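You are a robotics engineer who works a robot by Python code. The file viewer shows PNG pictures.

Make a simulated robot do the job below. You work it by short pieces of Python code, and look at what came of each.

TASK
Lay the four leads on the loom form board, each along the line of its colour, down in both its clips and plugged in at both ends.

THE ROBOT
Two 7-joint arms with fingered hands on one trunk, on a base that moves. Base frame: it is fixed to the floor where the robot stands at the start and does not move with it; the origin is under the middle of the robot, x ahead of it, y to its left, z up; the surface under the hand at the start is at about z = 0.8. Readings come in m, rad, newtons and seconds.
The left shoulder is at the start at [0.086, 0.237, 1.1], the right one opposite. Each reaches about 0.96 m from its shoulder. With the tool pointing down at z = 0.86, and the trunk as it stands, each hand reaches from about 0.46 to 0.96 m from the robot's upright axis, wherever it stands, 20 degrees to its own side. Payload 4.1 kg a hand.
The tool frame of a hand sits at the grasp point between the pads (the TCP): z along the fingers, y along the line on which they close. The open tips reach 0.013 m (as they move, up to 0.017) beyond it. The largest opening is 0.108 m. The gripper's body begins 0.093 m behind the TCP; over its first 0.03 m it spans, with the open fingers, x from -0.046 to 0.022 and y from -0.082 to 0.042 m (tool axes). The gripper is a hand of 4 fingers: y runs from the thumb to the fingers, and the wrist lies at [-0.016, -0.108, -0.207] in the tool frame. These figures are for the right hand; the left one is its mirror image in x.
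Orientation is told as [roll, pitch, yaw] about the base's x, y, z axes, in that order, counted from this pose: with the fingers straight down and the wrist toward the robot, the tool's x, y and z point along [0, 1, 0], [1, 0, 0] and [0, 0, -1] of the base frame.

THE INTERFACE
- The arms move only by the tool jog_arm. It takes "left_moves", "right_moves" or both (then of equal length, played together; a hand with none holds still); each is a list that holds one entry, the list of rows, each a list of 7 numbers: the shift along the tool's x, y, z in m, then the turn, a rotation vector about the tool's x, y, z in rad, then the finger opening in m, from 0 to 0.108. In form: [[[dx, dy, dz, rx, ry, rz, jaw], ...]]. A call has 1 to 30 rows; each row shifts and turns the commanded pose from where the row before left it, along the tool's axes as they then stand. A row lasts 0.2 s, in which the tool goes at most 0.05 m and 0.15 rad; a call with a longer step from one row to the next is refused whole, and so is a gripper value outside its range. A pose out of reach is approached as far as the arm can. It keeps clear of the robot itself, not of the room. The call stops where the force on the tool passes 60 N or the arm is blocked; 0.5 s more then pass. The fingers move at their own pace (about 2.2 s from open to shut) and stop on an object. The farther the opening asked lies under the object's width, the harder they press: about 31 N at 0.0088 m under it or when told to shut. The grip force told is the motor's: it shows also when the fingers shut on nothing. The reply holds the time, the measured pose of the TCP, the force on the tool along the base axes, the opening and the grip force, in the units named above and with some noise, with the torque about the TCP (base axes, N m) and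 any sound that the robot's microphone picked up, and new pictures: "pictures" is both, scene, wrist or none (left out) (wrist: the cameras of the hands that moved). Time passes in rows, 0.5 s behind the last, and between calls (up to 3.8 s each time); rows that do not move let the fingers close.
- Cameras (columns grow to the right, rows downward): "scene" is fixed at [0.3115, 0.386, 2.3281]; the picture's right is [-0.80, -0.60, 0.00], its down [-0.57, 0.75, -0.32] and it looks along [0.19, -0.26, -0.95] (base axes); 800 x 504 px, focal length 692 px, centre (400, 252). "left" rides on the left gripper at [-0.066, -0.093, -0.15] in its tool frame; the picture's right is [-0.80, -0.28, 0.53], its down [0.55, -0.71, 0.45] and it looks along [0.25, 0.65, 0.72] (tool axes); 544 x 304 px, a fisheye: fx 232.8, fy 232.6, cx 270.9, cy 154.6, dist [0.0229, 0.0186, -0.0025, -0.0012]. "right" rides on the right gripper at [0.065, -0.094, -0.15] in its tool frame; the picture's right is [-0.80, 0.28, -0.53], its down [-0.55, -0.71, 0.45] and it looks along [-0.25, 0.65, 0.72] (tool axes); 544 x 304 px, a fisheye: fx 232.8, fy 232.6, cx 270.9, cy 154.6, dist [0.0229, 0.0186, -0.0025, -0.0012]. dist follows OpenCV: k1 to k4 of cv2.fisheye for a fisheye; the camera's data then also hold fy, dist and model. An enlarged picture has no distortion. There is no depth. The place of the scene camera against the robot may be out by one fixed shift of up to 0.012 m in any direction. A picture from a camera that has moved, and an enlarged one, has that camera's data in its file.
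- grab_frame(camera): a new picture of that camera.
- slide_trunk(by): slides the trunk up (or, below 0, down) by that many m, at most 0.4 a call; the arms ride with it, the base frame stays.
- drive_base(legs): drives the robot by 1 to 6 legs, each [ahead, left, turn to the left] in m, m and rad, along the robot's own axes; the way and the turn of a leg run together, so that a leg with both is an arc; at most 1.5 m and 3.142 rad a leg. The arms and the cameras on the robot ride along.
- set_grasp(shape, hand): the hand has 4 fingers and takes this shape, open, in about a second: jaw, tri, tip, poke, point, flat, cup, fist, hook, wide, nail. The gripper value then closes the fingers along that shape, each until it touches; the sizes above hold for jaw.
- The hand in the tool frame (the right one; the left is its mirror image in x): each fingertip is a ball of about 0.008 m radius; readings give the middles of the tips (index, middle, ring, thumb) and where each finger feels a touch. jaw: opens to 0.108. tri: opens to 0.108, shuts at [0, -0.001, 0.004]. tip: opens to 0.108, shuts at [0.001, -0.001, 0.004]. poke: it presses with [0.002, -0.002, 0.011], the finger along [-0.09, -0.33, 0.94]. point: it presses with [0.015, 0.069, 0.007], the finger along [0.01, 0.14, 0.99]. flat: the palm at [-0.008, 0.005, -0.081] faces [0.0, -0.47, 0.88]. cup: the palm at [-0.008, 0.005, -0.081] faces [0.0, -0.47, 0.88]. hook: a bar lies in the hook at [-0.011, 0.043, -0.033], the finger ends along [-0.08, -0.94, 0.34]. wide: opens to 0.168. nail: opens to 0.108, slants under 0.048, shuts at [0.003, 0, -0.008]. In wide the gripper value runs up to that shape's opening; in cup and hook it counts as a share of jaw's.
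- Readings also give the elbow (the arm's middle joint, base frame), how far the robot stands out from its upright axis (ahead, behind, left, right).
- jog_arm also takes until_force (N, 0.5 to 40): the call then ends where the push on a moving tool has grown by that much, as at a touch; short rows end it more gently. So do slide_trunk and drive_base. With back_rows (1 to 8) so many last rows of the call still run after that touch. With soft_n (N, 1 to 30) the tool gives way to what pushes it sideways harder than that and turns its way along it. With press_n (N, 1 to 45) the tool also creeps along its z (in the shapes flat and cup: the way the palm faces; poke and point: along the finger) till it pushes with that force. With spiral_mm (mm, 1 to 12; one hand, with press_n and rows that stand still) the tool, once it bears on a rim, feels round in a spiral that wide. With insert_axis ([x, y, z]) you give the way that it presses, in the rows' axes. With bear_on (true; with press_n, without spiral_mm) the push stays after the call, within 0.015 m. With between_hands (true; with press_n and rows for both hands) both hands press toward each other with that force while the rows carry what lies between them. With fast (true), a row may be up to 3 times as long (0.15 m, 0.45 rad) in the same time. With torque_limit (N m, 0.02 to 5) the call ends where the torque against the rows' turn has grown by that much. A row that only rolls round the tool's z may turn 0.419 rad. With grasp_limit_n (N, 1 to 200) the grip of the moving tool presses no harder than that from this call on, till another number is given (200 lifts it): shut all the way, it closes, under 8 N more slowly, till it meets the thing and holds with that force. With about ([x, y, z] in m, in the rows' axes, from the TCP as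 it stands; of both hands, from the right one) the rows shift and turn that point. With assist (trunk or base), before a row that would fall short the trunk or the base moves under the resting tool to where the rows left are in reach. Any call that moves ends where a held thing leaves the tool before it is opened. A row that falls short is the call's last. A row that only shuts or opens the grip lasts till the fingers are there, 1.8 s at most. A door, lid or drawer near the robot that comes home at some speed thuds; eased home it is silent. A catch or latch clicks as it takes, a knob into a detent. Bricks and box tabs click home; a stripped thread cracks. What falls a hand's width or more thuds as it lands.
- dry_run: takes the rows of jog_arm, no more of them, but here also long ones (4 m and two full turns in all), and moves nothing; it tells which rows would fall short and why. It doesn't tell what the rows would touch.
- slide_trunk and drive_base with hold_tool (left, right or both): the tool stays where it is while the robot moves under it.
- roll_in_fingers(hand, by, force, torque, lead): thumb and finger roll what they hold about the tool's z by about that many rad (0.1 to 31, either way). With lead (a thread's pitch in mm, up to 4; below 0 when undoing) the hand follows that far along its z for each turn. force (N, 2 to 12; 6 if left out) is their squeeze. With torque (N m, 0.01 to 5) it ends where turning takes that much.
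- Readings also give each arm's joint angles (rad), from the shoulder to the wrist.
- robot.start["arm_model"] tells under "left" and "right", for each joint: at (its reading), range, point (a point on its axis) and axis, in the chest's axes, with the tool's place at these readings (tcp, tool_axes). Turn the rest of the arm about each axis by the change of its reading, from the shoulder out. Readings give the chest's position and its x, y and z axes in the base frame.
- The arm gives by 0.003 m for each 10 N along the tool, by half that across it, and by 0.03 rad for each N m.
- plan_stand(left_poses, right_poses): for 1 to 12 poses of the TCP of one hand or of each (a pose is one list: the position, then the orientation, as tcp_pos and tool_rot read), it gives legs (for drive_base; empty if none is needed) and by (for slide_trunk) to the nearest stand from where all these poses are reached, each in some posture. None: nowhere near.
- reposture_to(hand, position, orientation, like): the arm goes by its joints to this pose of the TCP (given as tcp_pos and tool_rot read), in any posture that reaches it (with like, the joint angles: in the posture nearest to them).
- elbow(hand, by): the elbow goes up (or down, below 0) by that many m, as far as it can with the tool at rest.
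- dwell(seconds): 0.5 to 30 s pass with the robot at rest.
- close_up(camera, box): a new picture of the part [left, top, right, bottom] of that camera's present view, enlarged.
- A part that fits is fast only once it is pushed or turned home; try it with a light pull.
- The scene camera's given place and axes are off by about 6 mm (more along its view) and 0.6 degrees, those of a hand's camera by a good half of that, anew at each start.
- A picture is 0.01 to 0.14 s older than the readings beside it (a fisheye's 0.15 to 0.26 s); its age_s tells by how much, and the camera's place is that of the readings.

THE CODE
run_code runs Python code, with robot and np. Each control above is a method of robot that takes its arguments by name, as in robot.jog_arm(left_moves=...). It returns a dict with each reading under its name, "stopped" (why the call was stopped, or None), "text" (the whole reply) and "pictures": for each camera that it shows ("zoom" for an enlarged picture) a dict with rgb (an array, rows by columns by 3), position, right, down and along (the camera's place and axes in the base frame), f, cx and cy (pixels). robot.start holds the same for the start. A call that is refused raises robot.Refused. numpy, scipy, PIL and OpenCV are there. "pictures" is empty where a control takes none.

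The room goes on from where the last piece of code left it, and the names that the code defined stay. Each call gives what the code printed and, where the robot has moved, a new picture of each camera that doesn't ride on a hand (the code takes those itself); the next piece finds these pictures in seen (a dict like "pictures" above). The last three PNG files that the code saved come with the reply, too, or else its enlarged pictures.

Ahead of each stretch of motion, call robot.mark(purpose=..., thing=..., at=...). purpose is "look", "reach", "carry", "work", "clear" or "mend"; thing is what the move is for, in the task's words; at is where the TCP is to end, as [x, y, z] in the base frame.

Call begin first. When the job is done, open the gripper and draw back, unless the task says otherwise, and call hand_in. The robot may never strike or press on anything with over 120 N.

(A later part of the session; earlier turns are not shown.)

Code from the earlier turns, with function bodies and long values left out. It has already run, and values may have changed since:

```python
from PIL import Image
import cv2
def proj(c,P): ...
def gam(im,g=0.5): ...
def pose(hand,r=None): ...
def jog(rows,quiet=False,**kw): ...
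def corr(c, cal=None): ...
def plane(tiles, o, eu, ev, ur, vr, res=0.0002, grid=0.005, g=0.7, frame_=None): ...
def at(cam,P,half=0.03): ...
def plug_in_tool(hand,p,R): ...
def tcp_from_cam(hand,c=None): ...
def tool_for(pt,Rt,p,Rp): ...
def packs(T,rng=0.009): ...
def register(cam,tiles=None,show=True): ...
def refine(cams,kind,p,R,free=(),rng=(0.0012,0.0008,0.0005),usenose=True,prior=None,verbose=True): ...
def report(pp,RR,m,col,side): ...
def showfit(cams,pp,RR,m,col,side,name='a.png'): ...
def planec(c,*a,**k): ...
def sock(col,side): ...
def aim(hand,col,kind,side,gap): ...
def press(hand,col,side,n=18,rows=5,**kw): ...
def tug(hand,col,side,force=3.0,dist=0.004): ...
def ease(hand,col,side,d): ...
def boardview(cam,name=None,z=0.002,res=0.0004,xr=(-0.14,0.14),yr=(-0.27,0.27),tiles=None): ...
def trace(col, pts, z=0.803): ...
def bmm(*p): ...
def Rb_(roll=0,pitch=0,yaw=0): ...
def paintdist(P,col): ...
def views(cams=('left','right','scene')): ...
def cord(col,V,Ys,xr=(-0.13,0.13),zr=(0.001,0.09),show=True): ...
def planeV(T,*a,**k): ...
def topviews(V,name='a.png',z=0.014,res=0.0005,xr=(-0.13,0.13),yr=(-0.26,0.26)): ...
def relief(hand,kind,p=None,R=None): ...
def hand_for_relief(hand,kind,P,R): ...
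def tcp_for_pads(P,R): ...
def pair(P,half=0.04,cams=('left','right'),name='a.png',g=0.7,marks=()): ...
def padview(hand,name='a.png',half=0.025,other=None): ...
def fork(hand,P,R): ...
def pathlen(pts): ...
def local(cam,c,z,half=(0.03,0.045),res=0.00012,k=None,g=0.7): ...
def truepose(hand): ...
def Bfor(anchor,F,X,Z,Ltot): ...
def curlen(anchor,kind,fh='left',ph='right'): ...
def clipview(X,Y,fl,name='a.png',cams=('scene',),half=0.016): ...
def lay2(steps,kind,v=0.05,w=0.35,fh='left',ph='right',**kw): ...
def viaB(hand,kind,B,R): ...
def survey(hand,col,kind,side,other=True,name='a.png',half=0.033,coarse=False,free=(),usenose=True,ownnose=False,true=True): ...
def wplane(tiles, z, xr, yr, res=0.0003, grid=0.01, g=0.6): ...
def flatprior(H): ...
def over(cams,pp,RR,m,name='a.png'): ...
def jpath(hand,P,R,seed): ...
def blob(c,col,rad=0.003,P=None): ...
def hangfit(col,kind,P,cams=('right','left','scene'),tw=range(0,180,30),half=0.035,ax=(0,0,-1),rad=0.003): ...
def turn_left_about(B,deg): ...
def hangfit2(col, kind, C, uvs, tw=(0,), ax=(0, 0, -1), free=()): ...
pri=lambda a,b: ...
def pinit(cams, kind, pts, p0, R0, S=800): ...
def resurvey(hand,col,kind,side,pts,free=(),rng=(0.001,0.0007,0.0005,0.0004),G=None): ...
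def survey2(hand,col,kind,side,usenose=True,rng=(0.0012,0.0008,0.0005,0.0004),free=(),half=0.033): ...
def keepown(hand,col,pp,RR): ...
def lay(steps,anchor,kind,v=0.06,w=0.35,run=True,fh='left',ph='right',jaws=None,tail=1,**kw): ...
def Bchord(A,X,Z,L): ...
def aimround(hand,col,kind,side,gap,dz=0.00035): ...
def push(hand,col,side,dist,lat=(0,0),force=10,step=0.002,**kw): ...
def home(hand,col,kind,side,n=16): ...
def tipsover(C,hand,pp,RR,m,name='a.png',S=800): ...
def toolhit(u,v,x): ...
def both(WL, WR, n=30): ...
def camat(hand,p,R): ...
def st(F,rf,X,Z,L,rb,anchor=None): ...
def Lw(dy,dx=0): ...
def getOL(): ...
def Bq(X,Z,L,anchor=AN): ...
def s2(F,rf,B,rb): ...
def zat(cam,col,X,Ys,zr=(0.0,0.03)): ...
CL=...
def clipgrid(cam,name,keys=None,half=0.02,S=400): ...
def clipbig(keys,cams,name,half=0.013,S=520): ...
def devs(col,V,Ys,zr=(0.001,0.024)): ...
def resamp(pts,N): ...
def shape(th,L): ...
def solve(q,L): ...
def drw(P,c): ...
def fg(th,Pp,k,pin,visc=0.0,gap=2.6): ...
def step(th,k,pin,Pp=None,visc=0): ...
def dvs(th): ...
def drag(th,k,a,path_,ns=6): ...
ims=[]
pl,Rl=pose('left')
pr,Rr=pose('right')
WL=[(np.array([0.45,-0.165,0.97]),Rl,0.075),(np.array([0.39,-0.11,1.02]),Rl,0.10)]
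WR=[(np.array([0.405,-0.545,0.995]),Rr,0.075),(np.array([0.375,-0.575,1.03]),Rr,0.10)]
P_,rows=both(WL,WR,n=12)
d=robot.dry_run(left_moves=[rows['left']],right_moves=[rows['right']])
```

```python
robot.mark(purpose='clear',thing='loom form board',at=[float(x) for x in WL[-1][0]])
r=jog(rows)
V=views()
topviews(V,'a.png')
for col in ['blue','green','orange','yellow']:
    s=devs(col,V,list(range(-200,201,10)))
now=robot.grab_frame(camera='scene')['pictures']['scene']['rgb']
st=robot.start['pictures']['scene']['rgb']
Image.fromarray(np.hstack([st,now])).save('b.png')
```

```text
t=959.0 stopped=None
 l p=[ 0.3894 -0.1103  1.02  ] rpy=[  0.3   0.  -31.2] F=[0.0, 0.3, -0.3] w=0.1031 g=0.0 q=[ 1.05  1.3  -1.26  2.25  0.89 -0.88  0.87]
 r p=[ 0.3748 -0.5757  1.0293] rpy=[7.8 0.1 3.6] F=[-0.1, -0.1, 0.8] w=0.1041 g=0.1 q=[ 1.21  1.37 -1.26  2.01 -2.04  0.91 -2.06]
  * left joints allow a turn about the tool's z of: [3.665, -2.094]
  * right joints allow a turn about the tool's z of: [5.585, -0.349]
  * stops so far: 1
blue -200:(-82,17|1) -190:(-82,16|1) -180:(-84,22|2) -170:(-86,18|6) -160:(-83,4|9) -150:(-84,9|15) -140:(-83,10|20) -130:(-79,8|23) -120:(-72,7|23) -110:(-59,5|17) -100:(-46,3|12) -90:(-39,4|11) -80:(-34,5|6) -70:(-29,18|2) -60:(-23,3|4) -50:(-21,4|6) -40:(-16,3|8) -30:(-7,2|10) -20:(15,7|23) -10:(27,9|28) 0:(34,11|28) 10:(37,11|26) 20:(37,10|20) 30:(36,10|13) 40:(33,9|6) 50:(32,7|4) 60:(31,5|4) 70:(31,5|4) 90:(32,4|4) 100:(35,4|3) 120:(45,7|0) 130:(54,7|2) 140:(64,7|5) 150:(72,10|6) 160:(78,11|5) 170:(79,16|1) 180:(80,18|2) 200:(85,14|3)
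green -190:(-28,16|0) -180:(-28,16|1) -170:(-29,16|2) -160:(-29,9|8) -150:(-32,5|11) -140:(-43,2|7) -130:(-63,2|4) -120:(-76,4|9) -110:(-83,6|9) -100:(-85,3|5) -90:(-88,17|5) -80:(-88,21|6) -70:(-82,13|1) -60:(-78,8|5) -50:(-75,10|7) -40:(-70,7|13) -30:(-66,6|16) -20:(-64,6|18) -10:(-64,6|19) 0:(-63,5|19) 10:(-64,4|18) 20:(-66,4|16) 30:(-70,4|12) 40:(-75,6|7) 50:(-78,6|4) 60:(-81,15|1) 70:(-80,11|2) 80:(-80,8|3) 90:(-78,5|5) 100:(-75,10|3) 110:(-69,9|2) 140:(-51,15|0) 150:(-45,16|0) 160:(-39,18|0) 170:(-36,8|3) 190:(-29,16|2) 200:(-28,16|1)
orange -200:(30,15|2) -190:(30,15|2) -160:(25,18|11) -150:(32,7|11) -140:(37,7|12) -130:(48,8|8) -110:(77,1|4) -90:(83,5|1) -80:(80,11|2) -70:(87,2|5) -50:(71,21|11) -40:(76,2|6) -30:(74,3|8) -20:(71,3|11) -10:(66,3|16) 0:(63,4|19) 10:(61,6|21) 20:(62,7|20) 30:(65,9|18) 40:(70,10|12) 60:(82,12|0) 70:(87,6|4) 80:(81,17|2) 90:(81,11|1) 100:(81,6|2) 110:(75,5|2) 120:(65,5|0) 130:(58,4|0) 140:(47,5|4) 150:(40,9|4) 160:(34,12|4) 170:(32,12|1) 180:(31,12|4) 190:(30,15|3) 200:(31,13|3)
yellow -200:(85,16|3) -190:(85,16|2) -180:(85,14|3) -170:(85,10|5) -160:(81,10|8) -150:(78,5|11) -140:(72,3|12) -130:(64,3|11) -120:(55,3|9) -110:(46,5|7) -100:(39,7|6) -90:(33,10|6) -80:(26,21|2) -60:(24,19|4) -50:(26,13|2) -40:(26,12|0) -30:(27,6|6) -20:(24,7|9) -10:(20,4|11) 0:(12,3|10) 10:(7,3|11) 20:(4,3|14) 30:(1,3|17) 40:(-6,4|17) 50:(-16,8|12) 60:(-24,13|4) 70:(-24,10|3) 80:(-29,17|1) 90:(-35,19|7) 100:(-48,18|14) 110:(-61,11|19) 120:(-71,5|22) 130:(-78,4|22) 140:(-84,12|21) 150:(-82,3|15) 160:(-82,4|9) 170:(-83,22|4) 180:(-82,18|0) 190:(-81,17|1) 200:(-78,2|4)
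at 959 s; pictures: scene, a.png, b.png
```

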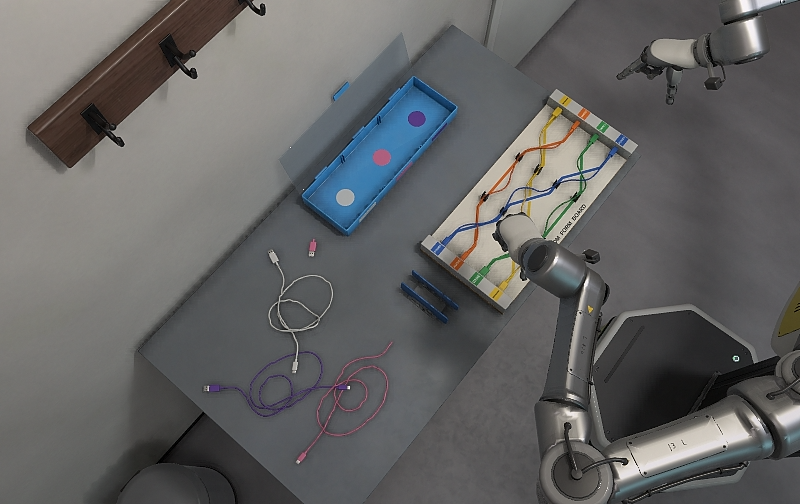

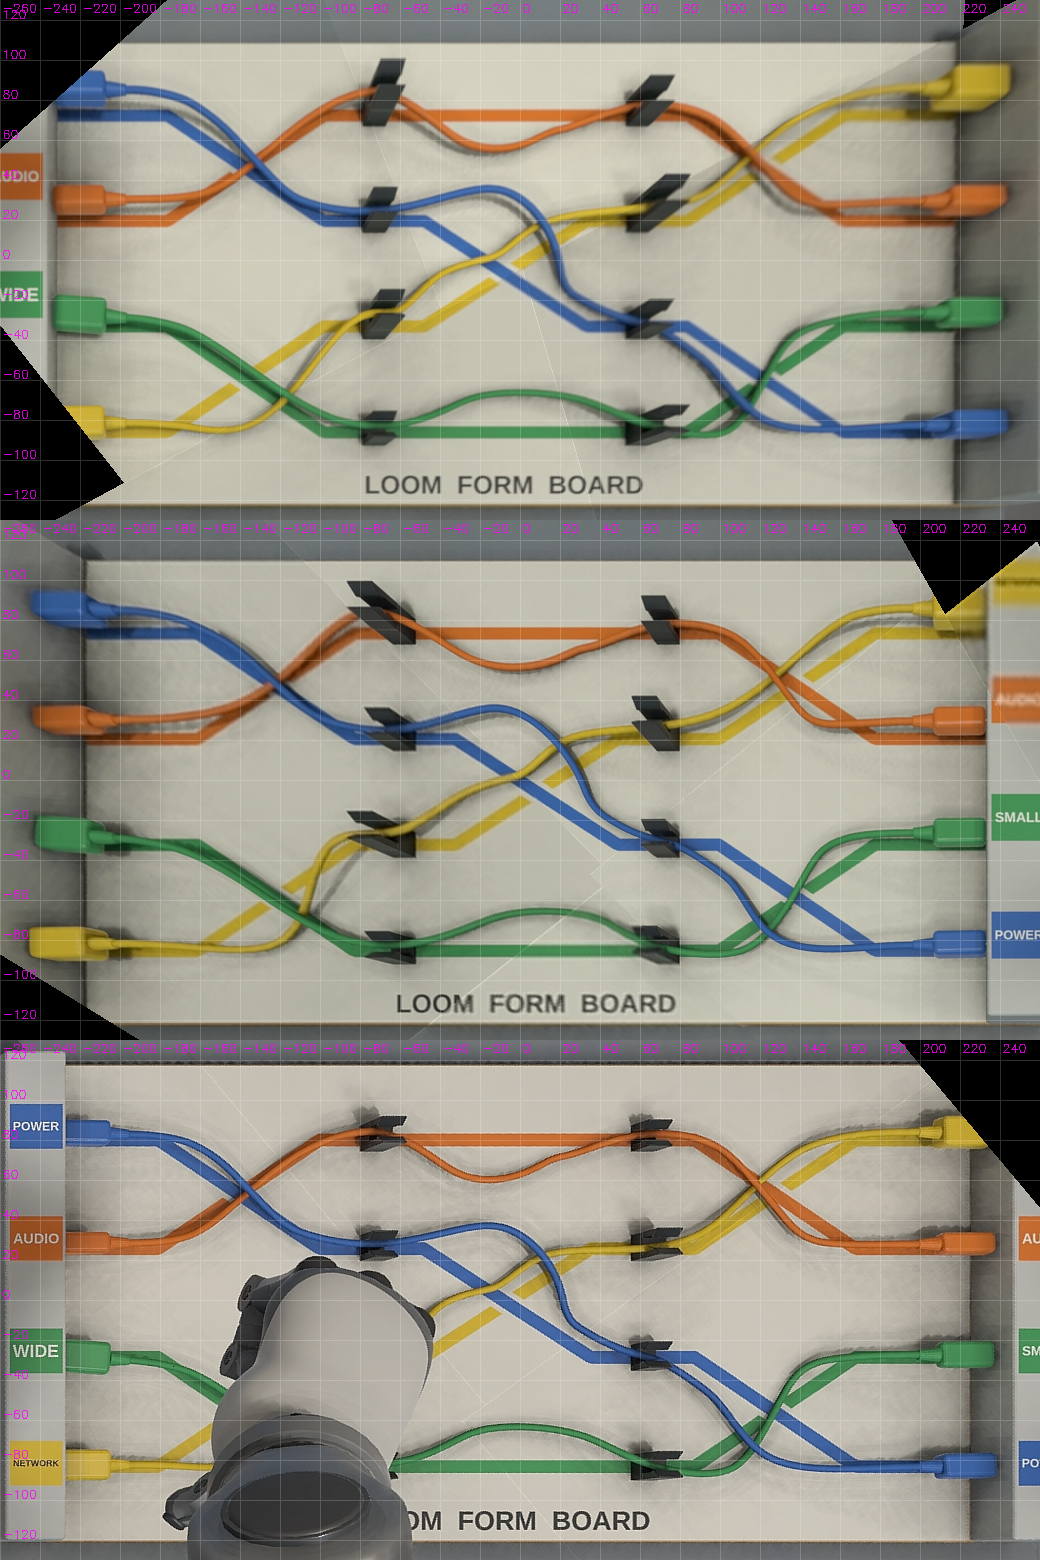

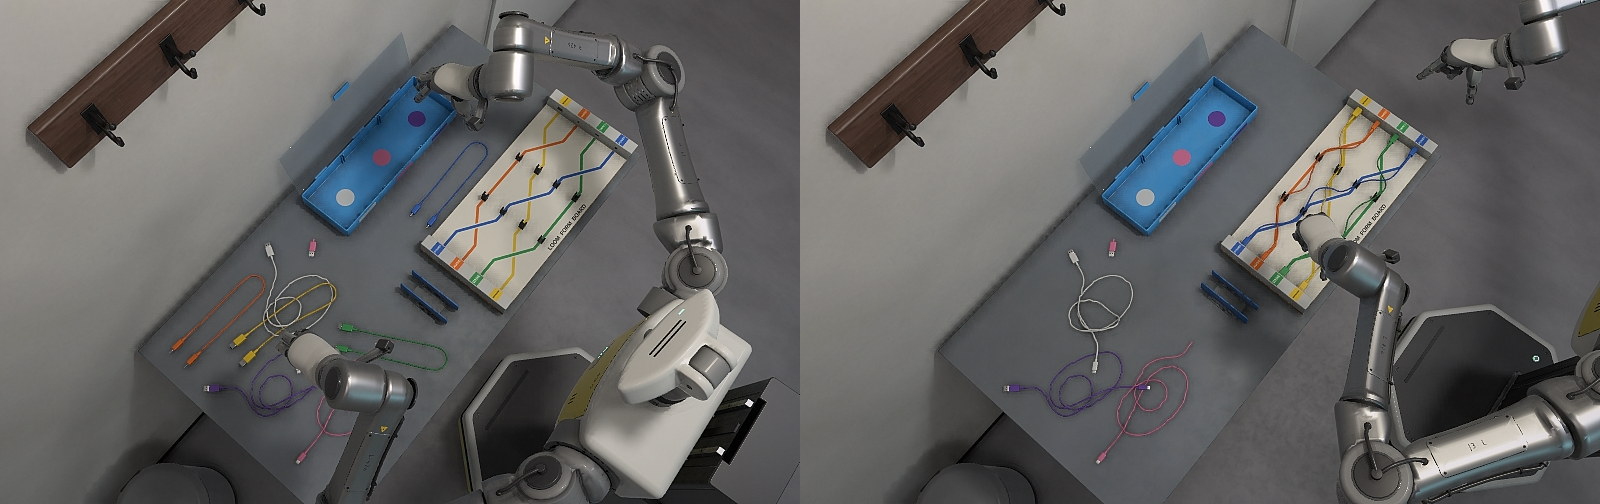

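Request:
hand_in()

```text
Handed in.
```

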